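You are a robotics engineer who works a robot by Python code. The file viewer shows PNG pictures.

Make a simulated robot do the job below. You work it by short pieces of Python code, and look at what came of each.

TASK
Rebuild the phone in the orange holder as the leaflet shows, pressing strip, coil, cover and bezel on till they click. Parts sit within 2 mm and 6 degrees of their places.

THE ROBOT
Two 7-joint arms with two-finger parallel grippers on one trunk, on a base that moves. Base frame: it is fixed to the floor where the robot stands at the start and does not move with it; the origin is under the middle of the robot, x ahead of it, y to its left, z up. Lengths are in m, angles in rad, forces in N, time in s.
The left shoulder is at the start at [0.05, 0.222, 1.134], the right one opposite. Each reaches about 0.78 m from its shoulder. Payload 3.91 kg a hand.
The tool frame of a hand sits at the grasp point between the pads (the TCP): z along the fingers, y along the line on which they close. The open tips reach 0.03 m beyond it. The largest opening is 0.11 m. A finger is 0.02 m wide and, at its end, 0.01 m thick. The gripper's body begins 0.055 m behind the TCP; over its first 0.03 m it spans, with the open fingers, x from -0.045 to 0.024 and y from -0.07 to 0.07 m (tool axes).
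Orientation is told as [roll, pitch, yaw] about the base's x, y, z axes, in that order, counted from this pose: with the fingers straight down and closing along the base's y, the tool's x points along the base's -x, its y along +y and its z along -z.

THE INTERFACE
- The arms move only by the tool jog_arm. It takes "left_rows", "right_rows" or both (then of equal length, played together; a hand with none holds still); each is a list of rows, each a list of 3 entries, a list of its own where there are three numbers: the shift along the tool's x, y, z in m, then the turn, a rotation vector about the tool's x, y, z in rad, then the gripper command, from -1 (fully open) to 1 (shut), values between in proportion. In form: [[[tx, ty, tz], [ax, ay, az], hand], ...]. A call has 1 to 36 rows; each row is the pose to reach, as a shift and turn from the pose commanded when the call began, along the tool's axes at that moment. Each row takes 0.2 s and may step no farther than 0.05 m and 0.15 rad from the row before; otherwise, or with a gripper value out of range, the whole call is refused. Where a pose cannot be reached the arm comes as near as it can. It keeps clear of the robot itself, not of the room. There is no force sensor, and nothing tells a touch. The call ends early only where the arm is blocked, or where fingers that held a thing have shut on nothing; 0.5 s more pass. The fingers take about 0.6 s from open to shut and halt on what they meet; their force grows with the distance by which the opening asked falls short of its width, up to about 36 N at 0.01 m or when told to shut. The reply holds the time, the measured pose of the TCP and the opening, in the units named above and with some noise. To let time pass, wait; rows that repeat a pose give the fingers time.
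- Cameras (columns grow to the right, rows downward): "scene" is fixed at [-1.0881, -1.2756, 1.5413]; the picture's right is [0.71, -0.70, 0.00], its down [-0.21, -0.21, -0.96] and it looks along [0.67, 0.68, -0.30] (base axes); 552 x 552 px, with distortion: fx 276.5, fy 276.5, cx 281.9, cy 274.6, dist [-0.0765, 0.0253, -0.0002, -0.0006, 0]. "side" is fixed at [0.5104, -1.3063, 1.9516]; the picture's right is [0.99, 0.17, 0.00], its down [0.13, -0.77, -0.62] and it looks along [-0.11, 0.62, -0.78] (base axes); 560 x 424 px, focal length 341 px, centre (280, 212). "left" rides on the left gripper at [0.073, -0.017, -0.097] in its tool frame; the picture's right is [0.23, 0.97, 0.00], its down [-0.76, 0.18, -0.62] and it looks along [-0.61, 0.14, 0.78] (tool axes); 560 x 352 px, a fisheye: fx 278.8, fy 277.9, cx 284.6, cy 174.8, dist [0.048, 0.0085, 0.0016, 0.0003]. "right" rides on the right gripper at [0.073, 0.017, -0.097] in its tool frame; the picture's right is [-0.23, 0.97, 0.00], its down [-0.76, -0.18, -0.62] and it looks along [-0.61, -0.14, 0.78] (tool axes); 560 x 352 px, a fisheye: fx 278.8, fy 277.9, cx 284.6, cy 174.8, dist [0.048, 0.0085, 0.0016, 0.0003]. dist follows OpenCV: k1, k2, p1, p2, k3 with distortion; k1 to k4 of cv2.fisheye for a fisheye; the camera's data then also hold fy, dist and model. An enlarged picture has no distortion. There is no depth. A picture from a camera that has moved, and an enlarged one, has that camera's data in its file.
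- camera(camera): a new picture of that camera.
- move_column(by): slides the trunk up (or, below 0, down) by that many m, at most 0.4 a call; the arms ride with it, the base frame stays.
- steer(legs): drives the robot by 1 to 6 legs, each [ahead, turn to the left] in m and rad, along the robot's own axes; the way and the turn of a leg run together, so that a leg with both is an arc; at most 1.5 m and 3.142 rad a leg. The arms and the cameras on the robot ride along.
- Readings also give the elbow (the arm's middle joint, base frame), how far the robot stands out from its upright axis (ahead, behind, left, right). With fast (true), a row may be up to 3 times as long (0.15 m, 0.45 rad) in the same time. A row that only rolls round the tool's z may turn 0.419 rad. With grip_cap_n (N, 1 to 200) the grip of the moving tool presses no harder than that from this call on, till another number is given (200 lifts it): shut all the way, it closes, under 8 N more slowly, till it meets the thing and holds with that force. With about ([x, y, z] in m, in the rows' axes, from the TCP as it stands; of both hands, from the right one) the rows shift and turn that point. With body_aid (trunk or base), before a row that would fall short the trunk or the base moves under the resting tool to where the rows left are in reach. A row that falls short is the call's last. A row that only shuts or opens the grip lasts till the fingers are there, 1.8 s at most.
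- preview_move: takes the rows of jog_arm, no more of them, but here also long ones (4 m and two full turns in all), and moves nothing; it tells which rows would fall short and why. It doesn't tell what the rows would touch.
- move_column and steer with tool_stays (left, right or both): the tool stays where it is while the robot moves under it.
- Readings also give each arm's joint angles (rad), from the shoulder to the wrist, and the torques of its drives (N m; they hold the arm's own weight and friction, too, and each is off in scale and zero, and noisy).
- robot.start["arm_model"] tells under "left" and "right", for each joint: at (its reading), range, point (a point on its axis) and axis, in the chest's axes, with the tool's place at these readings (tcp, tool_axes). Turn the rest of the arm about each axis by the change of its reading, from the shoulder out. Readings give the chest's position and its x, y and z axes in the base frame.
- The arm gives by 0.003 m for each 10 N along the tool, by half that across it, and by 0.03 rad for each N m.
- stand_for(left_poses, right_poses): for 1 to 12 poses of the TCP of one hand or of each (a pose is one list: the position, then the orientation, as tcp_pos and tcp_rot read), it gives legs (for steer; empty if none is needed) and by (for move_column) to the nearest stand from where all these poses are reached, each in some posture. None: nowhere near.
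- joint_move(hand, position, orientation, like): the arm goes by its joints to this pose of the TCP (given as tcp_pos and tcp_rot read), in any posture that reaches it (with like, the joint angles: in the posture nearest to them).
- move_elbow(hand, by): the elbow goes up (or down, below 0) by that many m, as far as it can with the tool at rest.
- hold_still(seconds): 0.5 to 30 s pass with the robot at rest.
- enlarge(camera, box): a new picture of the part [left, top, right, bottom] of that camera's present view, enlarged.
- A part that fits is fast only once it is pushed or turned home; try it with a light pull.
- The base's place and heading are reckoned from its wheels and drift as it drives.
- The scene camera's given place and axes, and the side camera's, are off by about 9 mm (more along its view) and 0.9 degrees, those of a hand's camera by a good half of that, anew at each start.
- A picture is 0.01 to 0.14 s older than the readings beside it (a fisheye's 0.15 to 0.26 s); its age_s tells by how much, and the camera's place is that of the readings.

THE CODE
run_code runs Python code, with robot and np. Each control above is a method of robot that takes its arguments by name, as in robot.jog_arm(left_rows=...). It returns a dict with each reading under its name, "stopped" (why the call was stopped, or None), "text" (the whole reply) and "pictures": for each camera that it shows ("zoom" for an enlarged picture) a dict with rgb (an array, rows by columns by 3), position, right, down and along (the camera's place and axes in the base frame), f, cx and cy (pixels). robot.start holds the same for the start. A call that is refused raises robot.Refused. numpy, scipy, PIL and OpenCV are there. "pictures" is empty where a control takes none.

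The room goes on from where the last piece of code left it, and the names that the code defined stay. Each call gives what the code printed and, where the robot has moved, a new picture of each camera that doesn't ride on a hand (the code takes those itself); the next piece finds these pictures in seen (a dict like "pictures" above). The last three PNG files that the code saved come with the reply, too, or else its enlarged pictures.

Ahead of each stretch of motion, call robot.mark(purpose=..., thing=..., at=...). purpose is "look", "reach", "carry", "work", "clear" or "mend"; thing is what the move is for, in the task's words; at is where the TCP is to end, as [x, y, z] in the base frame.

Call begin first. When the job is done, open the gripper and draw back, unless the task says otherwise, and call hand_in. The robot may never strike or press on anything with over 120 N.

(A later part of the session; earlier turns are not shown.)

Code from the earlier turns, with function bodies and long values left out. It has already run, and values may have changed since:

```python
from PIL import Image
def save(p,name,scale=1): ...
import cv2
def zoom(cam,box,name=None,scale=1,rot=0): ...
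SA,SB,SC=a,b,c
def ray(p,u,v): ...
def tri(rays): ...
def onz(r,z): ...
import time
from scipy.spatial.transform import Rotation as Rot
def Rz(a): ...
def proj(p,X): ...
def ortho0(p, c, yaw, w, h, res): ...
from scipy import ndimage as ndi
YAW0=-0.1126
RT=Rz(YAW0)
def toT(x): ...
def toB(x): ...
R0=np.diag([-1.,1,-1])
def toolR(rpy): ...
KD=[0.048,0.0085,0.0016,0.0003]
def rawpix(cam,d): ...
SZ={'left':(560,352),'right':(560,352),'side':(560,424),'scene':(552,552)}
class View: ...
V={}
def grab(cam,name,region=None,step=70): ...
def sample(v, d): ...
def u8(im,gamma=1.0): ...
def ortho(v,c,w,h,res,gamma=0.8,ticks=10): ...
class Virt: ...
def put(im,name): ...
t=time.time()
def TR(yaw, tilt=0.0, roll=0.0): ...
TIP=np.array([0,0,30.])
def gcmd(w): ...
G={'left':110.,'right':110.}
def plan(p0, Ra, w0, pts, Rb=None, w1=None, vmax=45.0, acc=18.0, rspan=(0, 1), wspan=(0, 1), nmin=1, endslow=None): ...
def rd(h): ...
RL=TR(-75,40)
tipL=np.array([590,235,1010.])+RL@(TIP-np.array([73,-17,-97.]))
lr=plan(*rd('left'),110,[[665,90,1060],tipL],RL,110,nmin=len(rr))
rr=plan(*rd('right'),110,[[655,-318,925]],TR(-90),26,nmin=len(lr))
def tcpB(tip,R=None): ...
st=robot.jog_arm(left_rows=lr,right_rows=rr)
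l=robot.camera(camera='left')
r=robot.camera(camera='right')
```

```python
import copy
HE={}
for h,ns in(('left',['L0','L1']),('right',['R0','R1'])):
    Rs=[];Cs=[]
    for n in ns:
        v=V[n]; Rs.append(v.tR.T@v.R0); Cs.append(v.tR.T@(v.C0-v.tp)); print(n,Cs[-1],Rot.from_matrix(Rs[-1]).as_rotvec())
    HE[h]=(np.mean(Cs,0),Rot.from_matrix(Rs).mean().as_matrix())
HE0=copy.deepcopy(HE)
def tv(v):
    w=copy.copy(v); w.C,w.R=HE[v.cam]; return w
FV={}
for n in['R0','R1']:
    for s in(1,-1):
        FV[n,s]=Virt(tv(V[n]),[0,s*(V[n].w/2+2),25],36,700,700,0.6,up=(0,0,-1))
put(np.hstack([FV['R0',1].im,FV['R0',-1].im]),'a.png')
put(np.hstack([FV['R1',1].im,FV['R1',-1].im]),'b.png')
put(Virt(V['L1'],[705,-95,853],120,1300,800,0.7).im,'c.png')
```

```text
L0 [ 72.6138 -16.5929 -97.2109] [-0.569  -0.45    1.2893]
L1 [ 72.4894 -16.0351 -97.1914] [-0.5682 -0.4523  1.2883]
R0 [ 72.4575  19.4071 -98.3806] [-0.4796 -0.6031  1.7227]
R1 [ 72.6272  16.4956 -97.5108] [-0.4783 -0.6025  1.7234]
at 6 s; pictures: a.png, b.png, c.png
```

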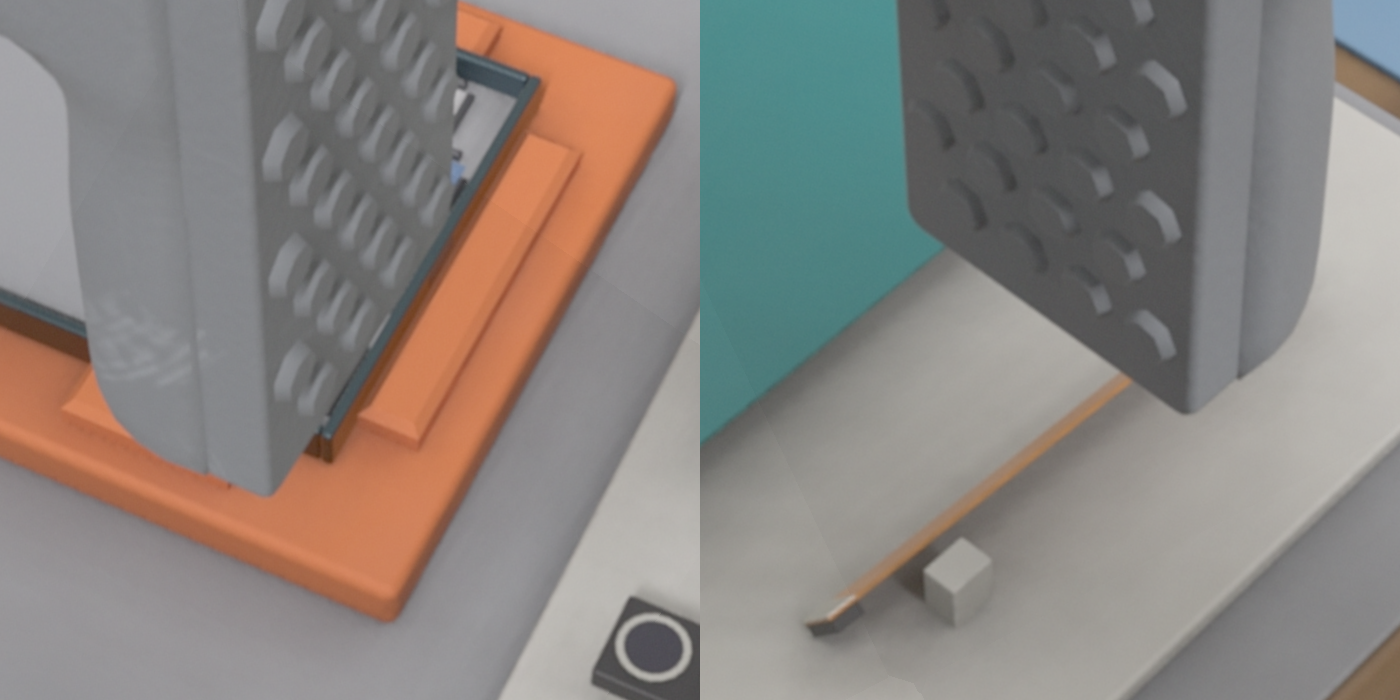

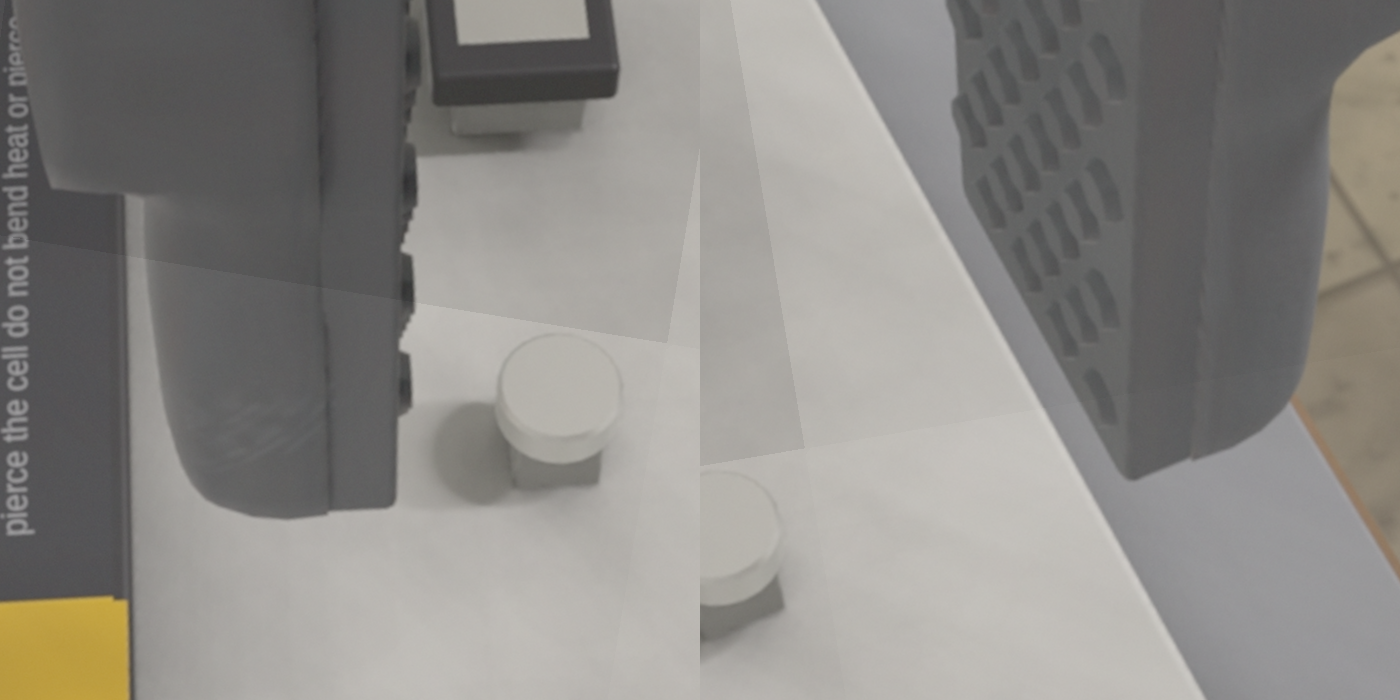

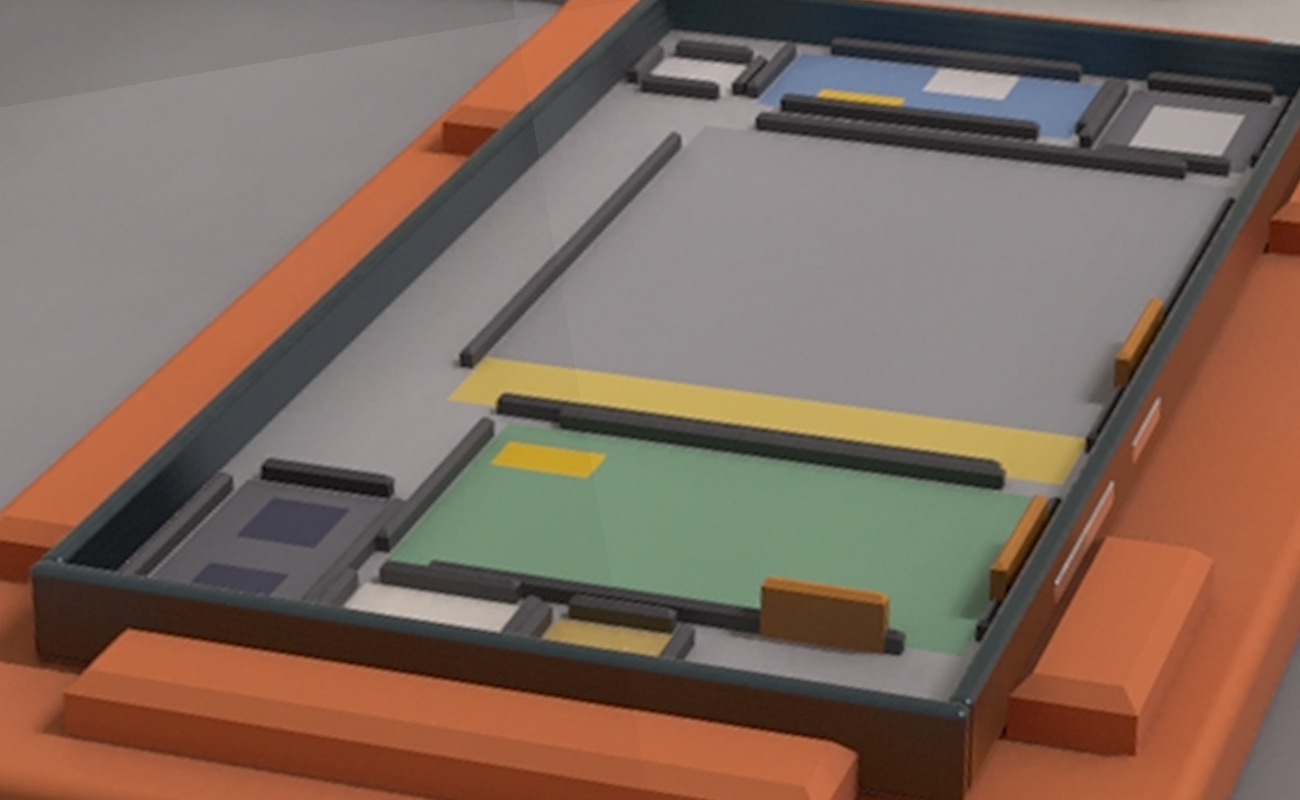

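```python
def equalize(v):
    n=len(v.tiles);A=[];b=[]
    g=np.linspace(0.01,0.99,60);GA,GB=np.meshgrid(g,g)
    for i,p in enumerate(v.tiles):
        h,w=p['rgb'].shape[:2]; x=(GA*w-p['cx'])/p['f']; y=(GB*h-p['cy'])/p['f']
        gi=cv2.blur(p['rgb'].astype(np.float32).mean(2),(5,5))[(GB*h).astype(int),(GA*w).astype(int)]
        for j,q in enumerate(v.tiles):
            if j==i: continue
            a=q['cx']+q['f']*x; c=q['cy']+q['f']*y; s=(a>1)&(a<w-1)&(c>1)&(c<h-1)
            if s.sum()<15: continue
            gj=cv2.blur(q['rgb'].astype(np.float32).mean(2),(5,5))[c[s].astype(int),a[s].astype(int)]
            r=np.zeros(n);r[i]=1;r[j]=-1;wt=np.sqrt(s.sum())
            A.append(r*wt);b.append(np.median(np.log((gj+.5)/(gi[s]+.5)))*wt)
    for i in range(n):
        r=np.zeros(n);r[i]=0.01;A.append(r);b.append(0)
    x=np.linalg.lstsq(np.array(A),np.array(b),rcond=None)[0]
    for p,k in zip(v.tiles,x): p['rgb']=(p['rgb']*np.exp(k)).astype(np.float16)
for v in V.values(): equalize(v)
_grab0=grab
def grab(*a,**k):
    v=_grab0(*a,**k); equalize(v); return v

P={};PRI={}
def par(n,val,sig=None):
    P[n]=float(val)
    if sig: PRI[n]=(float(val),sig)
    return n
AX=['x','y','z','rx','ry','rz']
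BASE={}   # frame -> (parent, base rotation)
def frame(n,pos,R=np.eye(3),parent=None,sp=None,sr=None):
    BASE[n]=(parent,np.array(R))
    sr3=sr if isinstance(sr,(list,tuple)) else [sr]*3
    for k in range(3):
        PRI.pop(n+'.'+AX[k],None);PRI.pop(n+'.'+AX[3+k],None)
        par(n+'.'+AX[k],pos[k],sp); par(n+'.'+AX[3+k],0,sr3[k])
def pose(n,cache=None):
    if cache is not None and n in cache: return cache[n]
    pa,Rb=BASE[n]
    t=np.array([P[n+'.x'],P[n+'.y'],P[n+'.z']]); R=cv2.Rodrigues(np.radians([P[n+'.rx'],P[n+'.ry'],P[n+'.rz']]))[0]@Rb
    if pa:
        tp,Rp=pose(pa,cache); t=tp+Rp@t; R=Rp@R
    if cache is not None: cache[n]=(t,R)
    return t,R
def fp(n,ax=AX): return [n+'.'+a for a in ax]
def E(e):
    if isinstance(e,dict): return e
    return {e:1.} if isinstance(e,str) else {'1':float(e)}
P['1']=1.
def ev(e): return sum(P[k]*c for k,c in E(e).items())
def lin(*pairs):
    o={}
    for c,e in pairs:
        for k,x in E(e).items(): o[k]=o.get(k,0)+c*x
    return o
SH={}  # shape name -> list of primitives
def prim(shape,kind,name,**k):
    SH.setdefault(shape,[]); SH[shape]=[q for q in SH[shape] if q['name']!=name]
    SH[shape].append(dict(kind=kind,name=name,**k))
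def auto(n,e,sig): return e if isinstance(e,(str,dict)) else (par(n,e,sig) if sig else e)
def box(shape,name,x,y,z,r=0.,sig=1.5,use=True,skip=()):
    n=shape+':'+name
    prim(shape,'box',name,b=[[auto(n+'.%s%d'%(a,i),e[i],sig) for i in(0,1)] for a,e in zip('xyz',(x,y,z))],r=r,use=use,skip=skip)
def rect(shape,name,x,y,z,sig=1.5,skip=()):
    n=shape+':'+name
    prim(shape,'rect',name,b=[[auto(n+'.%s%d'%(a,i),e[i],sig) for i in(0,1)] for a,e in zip('xy',(x,y))],z=auto(n+'.z',z,sig),use=True,skip=skip)
def circ(shape,name,x,y,z,R,sig=1.5):
    n=shape+':'+name
    prim(shape,'circ',name,c=[auto(n+'.'+a,e,sig) for a,e in zip('xyz',(x,y,z))],R=auto(n+'.R',R,sig),use=True)
def sym(n,half,sig=1.):
    par(n,half,sig); return ({n:-1.},{n:1.})
def sync():
    for v in V.values():
        if hasattr(v,'fr'): v.C,v.R=pose(v.fr)
def segs(shape,Cl,seg=4.):
    # measuring segments in the shape's frame: (prim, label, X expr, tangent, outward, half length, r)
    out=[];I=np.eye(3)
    def addline(q,lab,ax,lo,hi,fixed,outw,r):
        L=ev(hi)-ev(lo); m=min(0.8+r,L*0.25)
        if L<1.9: return
        n=int(min(8,max(1,round((L-2*m)/seg))))
        for i in range(n):
            f=(m+(L-2*m)*(i+.5)/n)/L; X=list(fixed); X[ax]=lin((1-f,lo),(f,hi))
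            out.append((q,lab,[E(x) for x in X],I[ax],outw,min(2.5,(L-2*m)/n/2),r))
    for q in SH[shape]:
        if not q['use']: continue
        if q['kind']=='rect':
            for ax in(0,1):
                o=1-ax
                for s in(0,1):
                    lab='xy'[o]+str(s)
                    if lab in q['skip']: continue
                    X=[0,0,q['z']]; X[o]=q['b'][o][s]
                    addline(q,lab,ax,*q['b'][ax],X,I[o]*(2*s-1),0.)
        elif q['kind']=='box':
            for ax in range(3):
                a,b=[k for k in range(3) if k!=ax]
                for sa in(0,1):
                    for sb in(0,1):
                        lab='xyz'[a]+str(sa)+'xyz'[b]+str(sb)
                        if any(k in lab for k in q['skip']): continue
                        fa=(Cl[a]-ev(q['b'][a][sa]))*(2*sa-1)>0; fb=(Cl[b]-ev(q['b'][b][sb]))*(2*sb-1)>0
                        if fa==fb: continue
                        r=q['r'];X=[0,0,0]
                        X[a]=lin((1,q['b'][a][sa]),(-(2*sa-1),r)); X[b]=lin((1,q['b'][b][sb]),(-(2*sb-1),r))
                        addline(q,lab,ax,*q['b'][ax],X,I[a]*(2*sa-1)+I[b]*(2*sb-1),r)
        elif q['kind']=='line':
            addline(q,'l',q['ax'],q['lo'],q['hi'],q['X'],np.array(q['out'],float),0.)
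        elif q['kind']=='circ':
            for t in np.arange(12)*np.pi/6:
                c,s=np.cos(t),np.sin(t)
                out.append((q,'c',[lin((1,q['c'][0]),(c,q['R'])),lin((1,q['c'][1]),(s,q['R'])),E(q['c'][2])],np.array([-s,c,0]),np.array([c,s,0]),0.2*np.sqrt(ev(q['R'])),0.))
    return out
def occluded(v,X,own):
    hit=np.zeros(len(X),bool)
    for fr,shape in v.objs:
        t,R=pose(fr); o=R.T@(v.C-t); d=(X-v.C)@R; L=np.linalg.norm(d,axis=1)
        for q in SH[shape]:
            if q['kind']!='box': continue
            b=np.array([[ev(e) for e in ee] for ee in q['b']])
            with np.errstate(all='ignore'):
                t0=(b[:,0]-o)/d; t1=(b[:,1]-o)/d
            tn=np.minimum(t0,t1).max(1); tf=np.maximum(t0,t1).min(1)
            hit|=(tn<tf)&(tf>0)&(tn<1-0.8/L)&np.array([w is not q for w in own])
    return hit
def geom(v,objs=None):
    out=[]
    for fr,shape in (objs or v.objs):
        t,R=pose(fr)
        for q,lab,X,T,O,hl,r in segs(shape,R.T@(v.C-t)):
            Xw=t+R@np.array([ev(e) for e in X]); Tw=R@T; n=np.cross(Xw-v.C,Tw); D=np.linalg.norm(Xw-v.C)
            if np.linalg.norm(n)<0.2*D: continue
            n/=np.linalg.norm(n); sg=1. if n@(R@O)>0 else -1.
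            out.append(dict(fr=fr,shape=shape,q=q,lab=lab,X=X,T=T*sg,r=r,hl=hl,Xw=Xw+n*sg*r,Tw=Tw,n=n*sg,D=D))
    if not out: return out
    X=np.array([m['Xw'] for m in out]);N=np.array([m['n']*(0.15+m['D']*0.001) for m in out]);T=np.array([m['Tw']*m['hl'] for m in out]);own=[m['q'] for m in out]
    bad=np.zeros(len(X),bool)
    for dd in(N+T,N-T,-N+T,-N-T): bad|=occluded(v,X+dd,own)
    return [m for m,b in zip(out,bad) if not b]
def measure(v,rng=4.,thr=4.,objs=None):
    # rng in mrad
    ms=geom(v,objs); res=[]
    if ms:
        stp=0.15; s=np.arange(-int((rng+2.4)/stp),int((rng+2.4)/stp)+1)*stp; a=np.linspace(-1,1,13)
        X=np.array([m['Xw']+m['n']*m['D']*1e-3*s[:,None,None]+m['Tw']*m['hl']*a[None,:,None] for m in ms])
        I=sample(v,(X-v.C)@v.R).mean(2)
        for m,pr in zip(ms,I):
            if np.isnan(pr).any(): continue
            g=np.linalg.norm(ndi.gaussian_filter1d(pr,2.5,axis=0,order=1),axis=1)/stp
            k=np.nonzero((g[1:-1]>g[:-2])&(g[1:-1]>=g[2:])&(np.abs(s[1:-1])<=rng)&(g[1:-1]>thr))[0]+1
            if len(k)==0: continue
            k=k[np.argmax(np.sqrt(g[k])*np.exp(-0.5*(s[k]/(0.7*rng))**2))]
            off=s[k]+stp*0.5*(g[k-1]-g[k+1])/(g[k-1]-2*g[k]+g[k+1])
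            d=(m['Xw']+m['n']*m['D']*1e-3*off-v.C)@v.R
            m['d']=d/np.linalg.norm(d); m['g']=g[k]; m['off']=off; res.append(m)
    if objs is None: v.ms=res
    else: v.ms=[m for m in getattr(v,'ms',[]) if (m['fr'],m['shape']) not in objs]+res
    return res
def click(v,fr,Xl,d,wt=0.3):
    if not hasattr(v,'clicks'): v.clicks=[]
    t,R=pose(fr); z=R.T@(v.R@d); a=np.cross(z,[0.3,0.5,0.1]);a/=np.linalg.norm(a); b=np.cross(z,a)
    for T in(a,b): v.clicks.append(dict(fr=fr,shape='click',q={'name':'click'},lab='',X=[E(x) for x in Xl],T=T,r=0.,d=d/np.linalg.norm(d),g=100,wt=wt))
def solve(views,free,sig=0.35,iters=8,robust=True,verbose=True):
    free=list(dict.fromkeys(free))
    ms=[(v,m) for v in views for m in getattr(v,'ms',[])+getattr(v,'clicks',[])]
    names=sorted({k for _,m in ms for e in m['X'] for k in e}); ix={k:i for i,k in enumerate(names)}
    import scipy.sparse as sp
    rr,cc,vv=[],[],[]
    for i,(_,m) in enumerate(ms):
        for a in range(3):
            for k,c in m['X'][a].items(): rr.append(3*i+a);cc.append(ix[k]);vv.append(c)
    A=sp.csr_matrix((vv,(rr,cc)),shape=(3*len(ms),len(names)))
    prs=sorted({(v.fr,m['fr']) for v,m in ms}); pi={k:i for i,k in enumerate(prs)}; gi=np.array([pi[v.fr,m['fr']] for v,m in ms])
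    T=np.array([m['T'] for _,m in ms]);d=np.array([m['d'] for _,m in ms]);r=np.array([m['r'] for _,m in ms])
    wt=np.array([m.get('wt',1.)*min(1,np.sqrt(m['g']/15)) for _,m in ms])
    def f(c):
        Rr=[];tt=[]
        for a,b in prs:
            ta,Ra=pose(a,c);tb,Rb=pose(b,c);Rr.append(Ra.T@Rb);tt.append(Ra.T@(tb-ta))
        Rr=np.array(Rr)[gi];tt=np.array(tt)[gi]
        X=np.einsum('nij,nj->ni',Rr,(A@np.array([P[k] for k in names])).reshape(-1,3))+tt
        n=np.cross(X,np.einsum('nij,nj->ni',Rr,T)); n/=np.linalg.norm(n,axis=1,keepdims=True)
        return ((n*d).sum(1)-r/np.linalg.norm(X,axis=1))*1e3
    w0=np.array([1/PRI[k][1] if k in PRI else 1e-3 for k in free]); m0=np.array([PRI[k][0] if k in PRI else P[k] for k in free])
    for it in range(iters):
        c0={};e=f(c0)
        if it%4==0 or not robust:
            J=np.zeros((len(e),len(free)))
            for j,k in enumerate(free):
                fr=k.rsplit('.',1)[0]
                c={a:b for a,b in c0.items() if a!=fr and BASE[a][0]!=fr and not(fr=='HE' and a.startswith('cam'))}
                P[k]+=1e-3; J[:,j]=(f(c)-e)/1e-3; P[k]-=1e-3
        w=wt/sig
        if robust: w=w/np.sqrt(1+(e*w/2)**2)
        x=np.array([P[k] for k in free]); Jw=J*w[:,None]
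        H=Jw.T@Jw+np.diag(w0**2); dx=-np.linalg.solve(H,Jw.T@(e*w)+w0**2*(x-m0))
        for k,q in zip(free,dx): P[k]+=q
    e=f({}); sync()
    for (v,m),q in zip(ms,e): m['e']=q
    global SD; SD=dict(zip(free,np.sqrt(np.diag(np.linalg.inv(H)))))
    if verbose: print(' '.join('%s:%d/%.2f'%(v.name,len(getattr(v,'ms',[])),np.median([abs(m['e']) for m in getattr(v,'ms',[])+getattr(v,'clicks',[])] or [0])) for v in views))
_pose0=pose
def pose(n,cache=None):
    if n.startswith('cam'):   # right camera on the tool state n[3:]
        if cache is not None and n in cache: return cache[n]
        t,R=pose(n[3:],cache); a,B=pose('HE',cache); o=(t+R@a,R@B)
        if cache is not None: cache[n]=o
        return o
    return _pose0(n,cache)
def overlay(vt,pts=True,model=True):
    v=vt.v
    if model:
        for m in geom(v):
            if ((m['Xw']-v.C)@v.R@vt.Q)[2]>0.5*m['D']: vt.line(m['Xw']-m['Tw']*m['hl']*.6,m['Xw']+m['Tw']*m['hl']*.6)
    if pts:
        for m in getattr(v,'ms',[]):
            d=m['d']@vt.Q
            if d[2]>0.5: cv2.circle(vt.im,(int(vt.W/2+vt.f*d[0]/d[2]),int(vt.H/2+vt.f*d[1]/d[2])),1,(255,0,0),-1)
    return vt.im
# tool frames have their origin at the fingertip centre
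frame('HE',np.array([73,17,-97.])-TIP,HE['right'][1],sp=4,sr=0.5)
par('f.a',10,1);par('f.g',0.7,0.5);par('f.t',3.3,1)
def fingers(n,w):
    sh='fing'+n; SH[sh]=[]; par(n+'.w',w,0.08); par(n+'.o',0,0.03)
    for s in(1,-1):
        yi=lin((s*.5,n+'.w'),(s,'f.g'),(1,n+'.o')); yo=lin((1,yi),(s,'f.t'))
        box(sh,'pad%d'%s,({'f.a':-1.},'f.a'),(yi,yo)[::s],(-60,0),r=0.4,sig=None,skip=('y1' if s>0 else 'y0','z0','x0y','x1y'))
        box(sh,'occ%d'%s,(-9.6,9.6),(lin((1,yi),(-s*0.9,1)),lin((1,yi),(s*13.5,1)))[::s],(-90,-19),sig=None,use=False)
        box(sh,'occb%d'%s,(-9.6,9.6),(lin((1,yo),(s*.3,1)),lin((1,yi),(s*12,1)))[::s],(-20,-0.2),sig=None,use=False)
        box(sh,'occs%d'%s,(-8.5,8.5),(lin((1,yi),(-s*.7,1)),yi)[::s],(-20,-2),sig=None,use=False)
        prim(sh,'line','seam%d'%s,ax=2,lo=-55,hi=-1,X=['f.a',yo,0],out=[0,s,0],use=True)
    box(sh,'body',(-45,25),(-72,72),(-125,-84),sig=None,use=False)
    return sh
def newtool(v,n):
    t1=v.tp+v.tR@TIP; R2=v.R0@HE0['right'][1].T; t2=v.C0+R2@(TIP-np.array([72.7,17,-97.3]))
    frame(n,(t1+t2)/2,Rot.from_matrix([v.tR,R2]).mean().as_matrix(),sp=0.5,sr=0.08)
    v.fr='cam'+n; v.tool=n; v.objs=[(n,fingers(n,v.w))]; sync()
newtool(V['R0'],'T0');newtool(V['R1'],'T1')
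def fc(n,s,xs,px,outer=False):
    T='T'+n[1:]; yi=lin((s*.5,T+'.w'),(s,'f.g'))
    if outer: yi=lin((1,yi),(s,'f.t'))
    click(V[n],T,[{'f.a':xs},yi,0],FV[n,s].dirs(*px))
fc('R0',1,1,(272,498));fc('R0',-1,1,(487,417));fc('R0',-1,-1,(209,220));fc('R1',1,1,(396,508));fc('R1',-1,1,(429,483));fc('R1',-1,-1,(263,188))
fc('R0',1,1,(208,474),1);fc('R0',-1,1,(538,379),1);fc('R1',1,1,(330,512),1);fc('R1',-1,1,(491,458),1)
FF=fp('HE')+['f.a','f.g','f.t','T0.w','T1.w']
solve([V['R0'],V['R1']],FF,robust=False); print({k:round(P[k],2) for k in FF})
for i in range(2):
    for n in('R0','R1'): measure(V[n],2.5,1.5)
    solve([V['R0'],V['R1']],FF); print({k:(round(P[k],2),round(SD[k],2)) for k in FF})
ims=[]
for n in['R0','R1']:
    t,R=pose(V[n].tool)
    ims.append(np.hstack([overlay(Virt(V[n],t+R@np.array([0,s*(V[n].w/2+2),-8]),40,600,500,0.6)) for s in(1,-1)]))
put(np.vstack(ims),'a.png')
```

```text
Traceback (most recent call last):
  File "code13", line 246, in <module>
    solve([V['R0'],V['R1']],FF,robust=False); print({k:round(P[k],2) for k in FF})
    ~~~~~^^^^^^^^^^^^^^^^^^^^^^^^^^^^^^^^^^^
  File "code13", line 191, in solve
    c={a:b for a,b in c0.items() if a!=fr and BASE[a][0]!=fr and not(fr=='HE' and a.startswith('cam'))}
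                                              ~~~~^^^
KeyError: 'camT0'
at 6 s; pictures: none, as the robot has not moved
```

```python
_nt=newtool
def newtool(v,n):
    BASE['cam'+n]=(n,None); _nt(v,n)
BASE['camT0']=('T0',None);BASE['camT1']=('T1',None)
def show(ks): print({k:(round(float(P[k]),2),round(float(SD.get(k,0)),2)) for k in ks})
solve([V['R0'],V['R1']],FF,robust=False); show(FF)
for i in range(2):
    for n in('R0','R1'): measure(V[n],2.5,1.5)
    solve([V['R0'],V['R1']],FF); show(FF)
ims=[]
for n in['R0','R1']:
    t,R=pose(V[n].tool)
    ims.append(np.hstack([overlay(Virt(V[n],t+R@np.array([0,s*(V[n].w/2+2),-8]),40,600,500,0.6)) for s in(1,-1)]))
put(np.vstack(ims),'a.png')
put(ortho(V['R1'],[735,-400,855],360,220,0.28,ticks=20),'b.png')
VL1=Virt(V['L1'],[720,-300,853],215,1300,600,0.7);put(VL1.im,'c.png')
```

```text
R0:0/0.55 R1:0/0.19
{'HE.x': (71.3, 0.99), 'HE.y': (18.84, 0.61), 'HE.z': (-119.4, 0.62), 'HE.rx': (-0.19, 0.22), 'HE.ry': (-0.04, 0.44), 'HE.rz': (0.66, 0.13), 'f.a': (9.74, 0.1), 'f.g': (0.73, 0.12), 'f.t': (3.39, 0.12), 'T0.w': (110.0, 0.08), 'T1.w': (26.0, 0.08)}
R0:22/0.15 R1:18/0.21
{'HE.x': (70.91, 0.16), 'HE.y': (18.48, 0.08), 'HE.z': (-119.72, 0.22), 'HE.rx': (-0.31, 0.04), 'HE.ry': (0.11, 0.06), 'HE.rz': (0.62, 0.02), 'f.a': (9.77, 0.08), 'f.g': (0.51, 0.08), 'f.t': (3.52, 0.06), 'T0.w': (110.01, 0.08), 'T1.w': (25.99, 0.08)}
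R0:22/0.15 R1:18/0.21
{'HE.x': (70.91, 0.16), 'HE.y': (18.45, 0.08), 'HE.z': (-119.75, 0.22), 'HE.rx': (-0.33, 0.03), 'HE.ry': (0.12, 0.06), 'HE.rz': (0.61, 0.02), 'f.a': (9.77, 0.08), 'f.g': (0.52, 0.08), 'f.t': (3.53, 0.06), 'T0.w': (110.01, 0.08), 'T1.w': (25.99, 0.08)}
at 6 s; pictures: a.png, b.png, c.png
```

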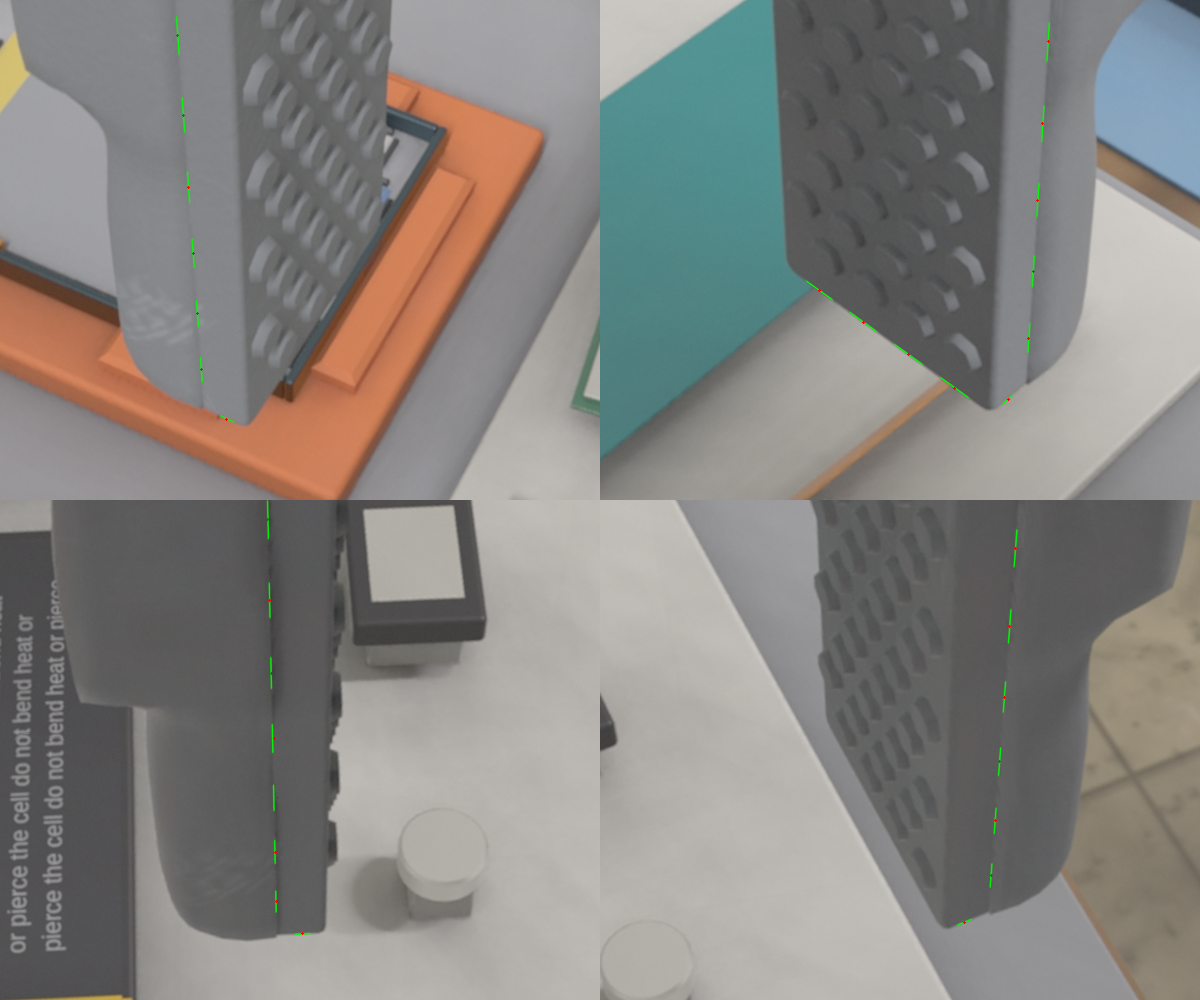

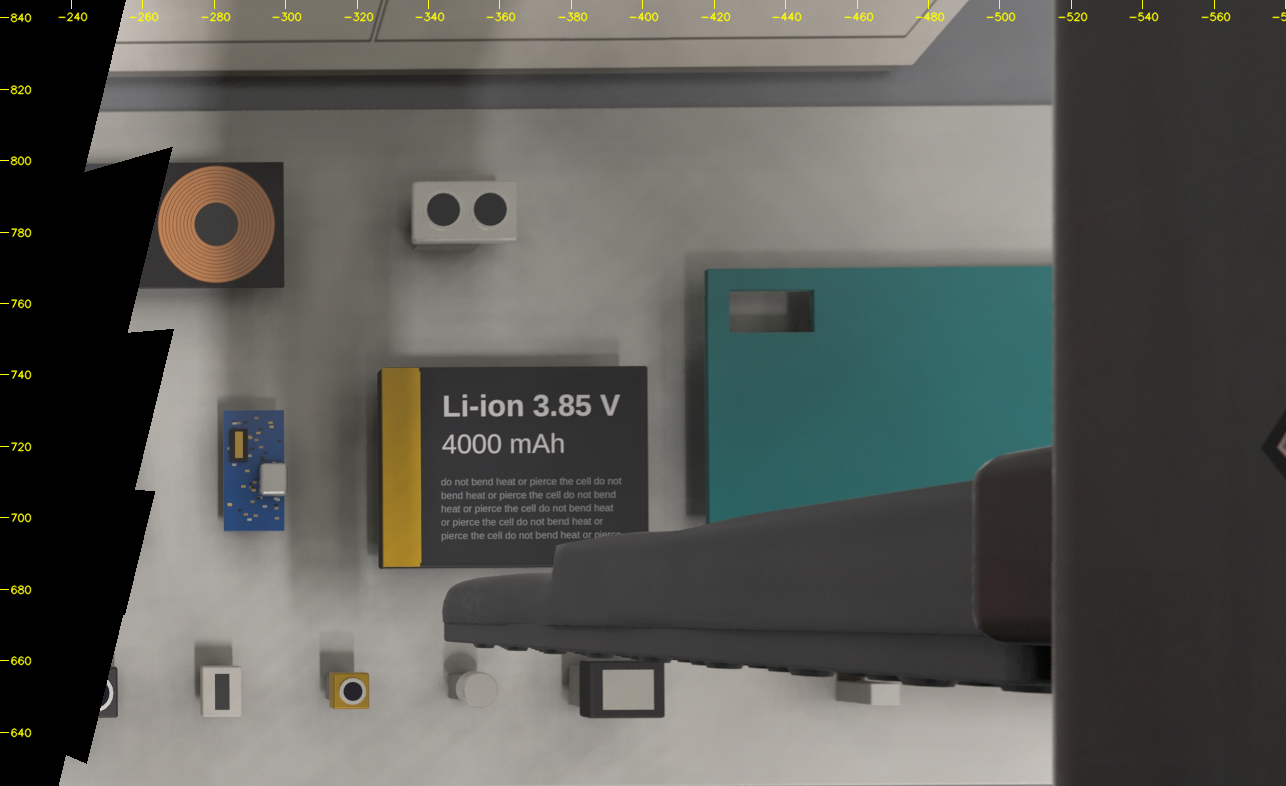

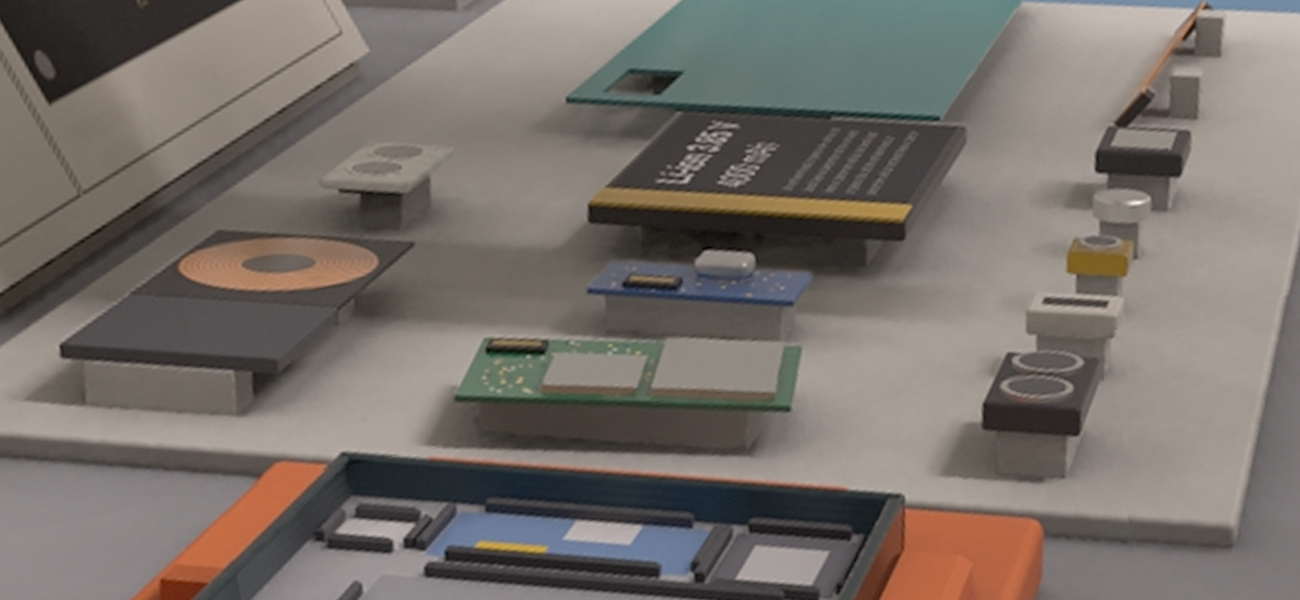

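```python
# phone shape, from the left camera's top view
ang=np.radians(0.45)
def pp(px,py):
    a=np.array([(488.5-py)*.15,(853-px)*.15,0])@Rz(ang); return a
def prect(x0,x1,y0,y1):
    c=pp((x0+x1)/2,(y0+y1)/2); hx=(y1-y0)*.075; hy=(x1-x0)*.075
    return (c[0]-hx,c[0]+hx),(c[1]-hy,c[1]+hy)
SH['phone']=[]
for n,b in dict(rcam=(363,537,275,367),s1=(379,432,298,345),s2=(466,519,297,345),ear=(362,437,388,481),fcam=(363,431,502,570),main=(458,659,387,716),mconn=(601,634,396,456),band=(679,747,339,715),motor=(1237,1303,262,329),blue=(1231,1345,353,582),bconn=(1240,1274,390,452),usb=(1295,1345,458,518),spk=(1207,1347,602,710),spl=(1233,1319,624,689)).items():
    rect('phone',n,*prect(*b),{'1':0.})
x,y=prect(679,1177,337,713)
rect('phone','bat',('phone:band.x0','phone:band.x1'),(y[0],'phone:band.y0'),{'1':0.},skip=('y1',))
par('rib.h',1.7,1)
RIBS=dict(rc_f=(378,521,262,272),rc_n=(378,521,369,379),rc_l=(351,360,281,362),rc_r=(539,548,281,361),e_f=(368,431,378,387),e_n=(368,431,484,493),e_l=(352,361,395,476),e_r=(438,447,395,475),
 f_f=(369,426,492,501),f_n=(369,426,572,581),f_l=(353,362,507,566),f_r=(432,441,507,565),m_f=(475,640,376,386),m_n=(478,643,717,727),m_l=(448,457,418,686),m_r=(660,670,416,685),
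 b_f=(725,1129,326,336),b_n=(728,1132,715,725),b_l=(668,678,376,680),b_r=(1178,1188,371,675),mo_f=(1242,1298,252,261),mo_n=(1242,1298,332,341),mo_l=(1225,1235,267,326),mo_r=(1305,1314,267,326),
 bl_f=(1239,1336,342,352),bl_n=(1241,1338,584,593),bl_l=(1220,1230,375,562),bl_r=(1347,1357,373,561),s_f=(1217,1336,592,601),s_n=(1218,1337,712,721),s_l=(1196,1205,611,702),s_r=(1349,1359,609,701))
for n,b in RIBS.items(): box('phone','rib_'+n,*prect(*b),({'1':0.},'rib.h'),r=0.3,use=False)
par('w.h',6.5,1.5);par('w.xo',37.8,1);par('w.xi',36.2,1);par('w.yo',78,1.5);par('w.yi',76.4,1.5)
for s in(1,-1):
    box('phone','wx%d'%s,({'w.xi':s},{'w.xo':s})[::s],({'w.yo':-1},'w.yo'),({'1':-2.},'w.h'),r=0.3,skip=('z0','y'))
    box('phone','wy%d'%s,({'w.xo':-1},'w.xo'),({'w.yi':s},{'w.yo':s})[::s],({'1':-2.},'w.h'),r=0.3,skip=('z0','x'))
for n,b in dict(t1=(449,458,610,680),t2=(508,604,719,727),t3=(806,901,716,724)).items(): box('phone','tab_'+n,*prect(*b),({'1':0.},5.),use=False)
Z0={'1':0.}
def body(n,lx,ly,h,r):
    SH[n]=[]; par(n+'.h',h,1.); box(n,'body',sym(n+'.hx',lx/2),sym(n+'.hy',ly/2),(Z0,n+'.h'),r=r)
body('fcam',10,10,3.8,0.5); circ('fcam','lens',Z0,Z0,4.3,2.8)
body('ear',14,11,3.8,0.5); rect('ear','slot',sym('ear.sx',5),sym('ear.sy',2),4)
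body('rcam',14,26,4.5,0.5); par('rcam.l',6.5,1);par('rcam.lz',4.8,1);par('rcam.lr',4.3,1)
for s in(1,-1): circ('rcam','l%d'%s,Z0,{'rcam.l':s},'rcam.lz','rcam.lr')
body('spk',16,21,4,0.7); rect('spk','plate',sym('spk.sx',5.7),sym('spk.sy',7.2),4.1)
body('bat',56,74,4,0.5); rect('bat','band',(-27.8,27.8),(26.5,37),4.05,skip=('x0','x1','y1'))
body('blue',34,17,0.9,0.1); rect('blue','gold',(3.6,11),(3.1,5.4),2.1); box('blue','usb',(-7.5,1.5),(-8.5,-1.2),(0.9,4),r=1.2,skip=('z0',)); box('blue','conn',(2.7,11.7),(1.8,6.8),(0.9,2.1),use=False)
body('main',49,30,0.9,0.1); rect('main','gold',(15,22.4),(-10.2,-7.9),2.1); box('main','s1',(-22.5,-3.5),(-12.8,12.8),(0.9,2.5),r=.1,skip=('z0',)); box('main','s2',(-2,12),(-3.4,12.8),(0.9,2.5),r=.1,skip=('z0',)); box('main','conn',(14.2,23.2),(-11.5,-6.5),(0.9,2.1),use=False)
body('bezel',17,29,1.6,0.7); par('bezel.l',6.5,1);par('bezel.lz',1.7,1);par('bezel.lr',4.6,1)
for s in(1,-1): circ('bezel','l%d'%s,Z0,{'bezel.l':s},'bezel.lz','bezel.lr')
body('cover',75.5,156,0.8,0.1); rect('cover','hole',(20,31.8),(48,71.8),'cover.h',skip=('x0','x1','y0','y1'))
SH['coil']=[];par('coil.h',2.2,1);par('coil.m',6,1);cx_=sym('coil.hx',17.5);cy_=sym('coil.hy',35)
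box('coil','thick',cx_,('coil.m',cy_[1]),(Z0,'coil.h'),r=.2,skip=('y0',));box('coil','thin',cx_,(cy_[0],'coil.m'),(1.6,2.2),r=0.,skip=('y1',));par('coil.cy',-16.2,1);par('coil.cz',2.4,1)
circ('coil','in',Z0,'coil.cy','coil.cz',6.1);circ('coil','out',Z0,'coil.cy','coil.cz',16.4)
SH['motor']=[];circ('motor','top',Z0,Z0,3.2,4.8)
SH['mat']=[];box('mat','body',sym('mat.hx',98,5),sym('mat.hy',187,8),(-3.,Z0),r=0.5,skip=('z0',))
zp=851.
frame('phone',[700,-101,851],Rz(np.radians(.4)),sr=[.3,.3,3])
frame('mat',[721,-402,844],Rz(np.radians(.4)),sr=[.3,.3,3])
PARTS=dict(fcam=(651.7,-318.3),ear=(651.3,-282.2),rcam=(651,-239.5),motor=(652,-354),spk=(652.3,-396),bat=(714.3,-364),blue=(713,-291.5),main=(712,-240),coil=(782.2,-264.3),bezel=(786,-350.7),cover=(732,-497))
for n,c in PARTS.items(): frame(n,[c[0],c[1],zp],Rz(np.radians(7.5 if n=='main' else .4)),sr=[.15,.15,3],sp=6)
PRI['motor.rz']=(0,.01)
WORLD=[(n,n) for n in list(PARTS)+['phone','mat']]
for n in('L0','L1','S0'):
    v=V[n]; v.fr='V'+n; frame(v.fr,v.C0,v.R0,sp=30,sr=3); v.objs=list(WORLD); v.clicks=[]; v.ms=[]
V['L1'].objs.append(('T1','fingT1'))
for n in('R0','R1'): V[n].objs=V[n].objs[:1]+WORLD; V[n].clicks=[]
def od(C,R,c,w,h,res): return lambda px,py:(np.array([c[0]+h/2-py*res,c[1]+w/2-px*res,c[2]])-C)@R
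KP=dict(coil=('coil',[0,'coil.cy','coil.cz']),b1=('bezel',[0,'bezel.l','bezel.lz']),b2=('bezel',[0,{'bezel.l':-1},'bezel.lz']),cfl=('cover',['cover.hx','cover.hy','cover.h']),cnl=('cover',[{'cover.hx':-1},'cover.hy','cover.h']),
 ylf=('bat',[27.8,37,4]),yln=('bat',[-27.8,37,4]),yrf=('bat',[27.8,26.5,4]),yrn=('bat',[-27.8,26.5,4]),spk=('spk',[0,0,4.1]),motor=('motor',[0,0,3.2]),fcam=('fcam',[0,0,4.3]),ear=('ear',[0,0,4]),r1=('rcam',[0,6.5,4.8]),r2=('rcam',[0,-6.5,4.8]),
 mfl=('main',[24.5,15,.9]),mnl=('main',[-24.5,15,.9]),mnr=('main',[-24.5,-15,.9]),mfr=('main',[24.5,-15,.9]),ufl=('blue',[17,8.5,.9]),unr=('blue',[-17,-8.5,.9]),
 matnl=('mat',[{'mat.hx':-1},'mat.hy',0]),matfl=('mat',['mat.hx','mat.hy',0]),matnr=('mat',[{'mat.hx':-1},{'mat.hy':-1},0]),cfr=('cover',['cover.hx',{'cover.hy':-1},'cover.h']))
def kp(k):
    if k in KP: return KP[k]
    n,c=k.split('_'); return 'phone',['phone:%s.x%d'%(n,c[0]=='f'),'phone:%s.y%d'%(n,c[1]=='l'),0]
def clicks(v,f,**d):
    for k,px in d.items(): click(v,*kp(k),f(*px))
sync()
clicks(V['L1'],VL1.dirs,coil=(279,263),b1=(377,168),b2=(397,151),cfl=(567,98),cnl=(939,116),ylf=(588,204),yln=(906,221),yrf=(609,186),yrn=(914,204),spk=(1144,139),motor=(1122,199),fcam=(1101,241),ear=(1076,302),r1=(1037,387),r2=(1047,361),usb_fl=(564,537),usb_nl=(635,542),spl_fl=(738,572),spl_nl=(814,578),spl_fr=(755,545),spl_nr=(829,550),matnl=(1235,524),mfl=(456,396),mnl=(790,405),mnr=(803,346),mfr=(484,338),ufl=(588,289),unr=(812,272))
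vt=Virt(V['L1'],[705,-95,853],120,1300,800,0.7)
clicks(V['L1'],vt.dirs,mconn_fl=(491,464),mconn_nl=(588,478),mconn_fr=(511,442),mconn_nr=(607,454),band_fl=(447,400))
clicks(V['R0'],od(V['R0'].C0,V['R0'].R0,[735,-300,855],240,220,.2),coil=(494,277),b1=(817,248),b2=(884,246),ylf=(732,476),yrf=(786,474),yln=(738,760),yrn=(792,758),spk=(1087,927),motor=(879,936),fcam=(695,936),ear=(511,942),r1=(261,945),r2=(328,943),mfl=(203,533),mfr=(352,508),mnl=(241,777),mnr=(390,754),ufl=(510,548),unr=(600,717),matfl=(162,135))
clicks(V['R1'],od(V['R1'].C,V['R1'].R,[735,-400,855],360,220,.28),coil=(216,224),b1=(443,209),b2=(490,209),cfl=(707,270),ylf=(383,368),yrf=(420,368),yln=(384,566),yrn=(421,566),spk=(628,689),motor=(480,689),fcam=(353,691),ear=(222,691),ufl=(224,411),unr=(284,530))
clicks(V['L0'],od(V['L0'].C0,V['L0'].R0,[714,-84,853],215,125,.15),mconn_fl=(601,397),mconn_nr=(634,456),band_fl=(678,340),band_nr=(748,714),s1_fl=(379,299),spl_fl=(1233,624),spl_nr=(1319,688),bconn_fl=(1240,390),usb_nl=(1295,518),main_fl=(457,388))
clicks(V['S0'],od(V['S0'].C0,V['S0'].R0,toT([.70,-.38,.855]),240,220,.2),coil=(472,251),b1=(784,236),b2=(849,236),ylf=(696,457),yrf=(749,457),yln=(696,736),yrn=(749,736),spk=(1032,907),motor=(837,906),fcam=(648,906),ear=(470,906),r1=(222,905),r2=(288,905),cfl=(1174,318),cnl=(1176,697),matfl=(186,64),matnl=(189,1053))
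clicks(V['S0'],od(V['S0'].C0,V['S0'].R0,toT([.704,-.168,.853]),220,130,.2),mconn_fl=(371,266),bconn_nr=(876,313),band_fl=(430,224))
clicks(V['S0'],lambda a,b:np.array([(a/2-SC['cx'])/SC['f'],(b/2-SC['cy'])/SC['f'],1]),matnr=(172,588),cfr=(749,680))
ALL=[V[n] for n in('R0','R1','L0','L1','S0')]
FPOSE=sum([fp(n) for n,_ in WORLD],[])+fp('VL0')+fp('VL1')+fp('VS0')+fp('T0')+fp('T1')
solve(ALL,FPOSE+['mat.hx','mat.hy','cover.hx','cover.hy'],robust=False,iters=5)
def pr(n):
    t,R=pose(n); print(n,np.round(t,2),np.round(Rot.from_matrix(R).as_euler('xyz',degrees=True),2))
for n,_ in WORLD: pr(n)
for n in('VL0','VL1','T0','T1'): print(n,[round(P[k]-PRI[k][0],2) for k in fp(n)])
put(overlay(Virt(V['L1'],[720,-300,853],215,1300,600,0.7)),'a.png')
put(overlay(Virt(V['L0'],[720,-200,853],400,1400,700,0.7,up=(1,0,0))),'b.png')
```

```text
R0:22/0.16 R1:18/0.18 L0:0/0.08 L1:0/0.19 S0:0/0.06
fcam [ 652.16 -318.14  851.95] [-0.   0.   0.4]
ear [ 652.02 -281.97  851.43] [-0.   0.   0.4]
rcam [ 651.91 -240.14  851.4 ] [-0.    0.    0.73]
motor [ 652.55 -354.33  851.42] [0.  0.  0.4]
spk [ 652.78 -394.4   852.3 ] [-0.   0.   0.4]
bat [ 714.78 -363.87  851.38] [-0.    0.03  0.31]
blue [ 714.29 -291.56  851.43] [-0.01  0.01  0.33]
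main [ 713.28 -240.75  851.24] [-0.    0.01  8.13]
coil [ 783.14 -264.24  851.48] [-0.    0.    0.47]
bezel [ 786.83 -350.23  853.37] [-0.    0.    0.23]
cover [ 734.08 -498.07  851.76] [-0.    0.    0.55]
phone [699.37 -98.94 852.83] [-0.1   0.1   0.42]
mat [ 722.97 -400.1   844.03] [-0.    0.02  0.44]
VL0 [np.float64(-3.58), np.float64(3.94), np.float64(0.96), np.float64(0.25), np.float64(0.07), np.float64(0.02)]
VL1 [np.float64(3.13), np.float64(5.47), np.float64(-6.15), np.float64(-0.07), np.float64(-0.08), np.float64(0.04)]
T0 [np.float64(-0.51), np.float64(-0.17), np.float64(0.03), np.float64(-0.01), np.float64(0.03), np.float64(-0.04)]
T1 [np.float64(0.44), np.float64(0.17), np.float64(-0.08), np.float64(0.01), np.float64(-0.01), np.float64(0.03)]
at 6 s; pictures: a.png, b.png
```

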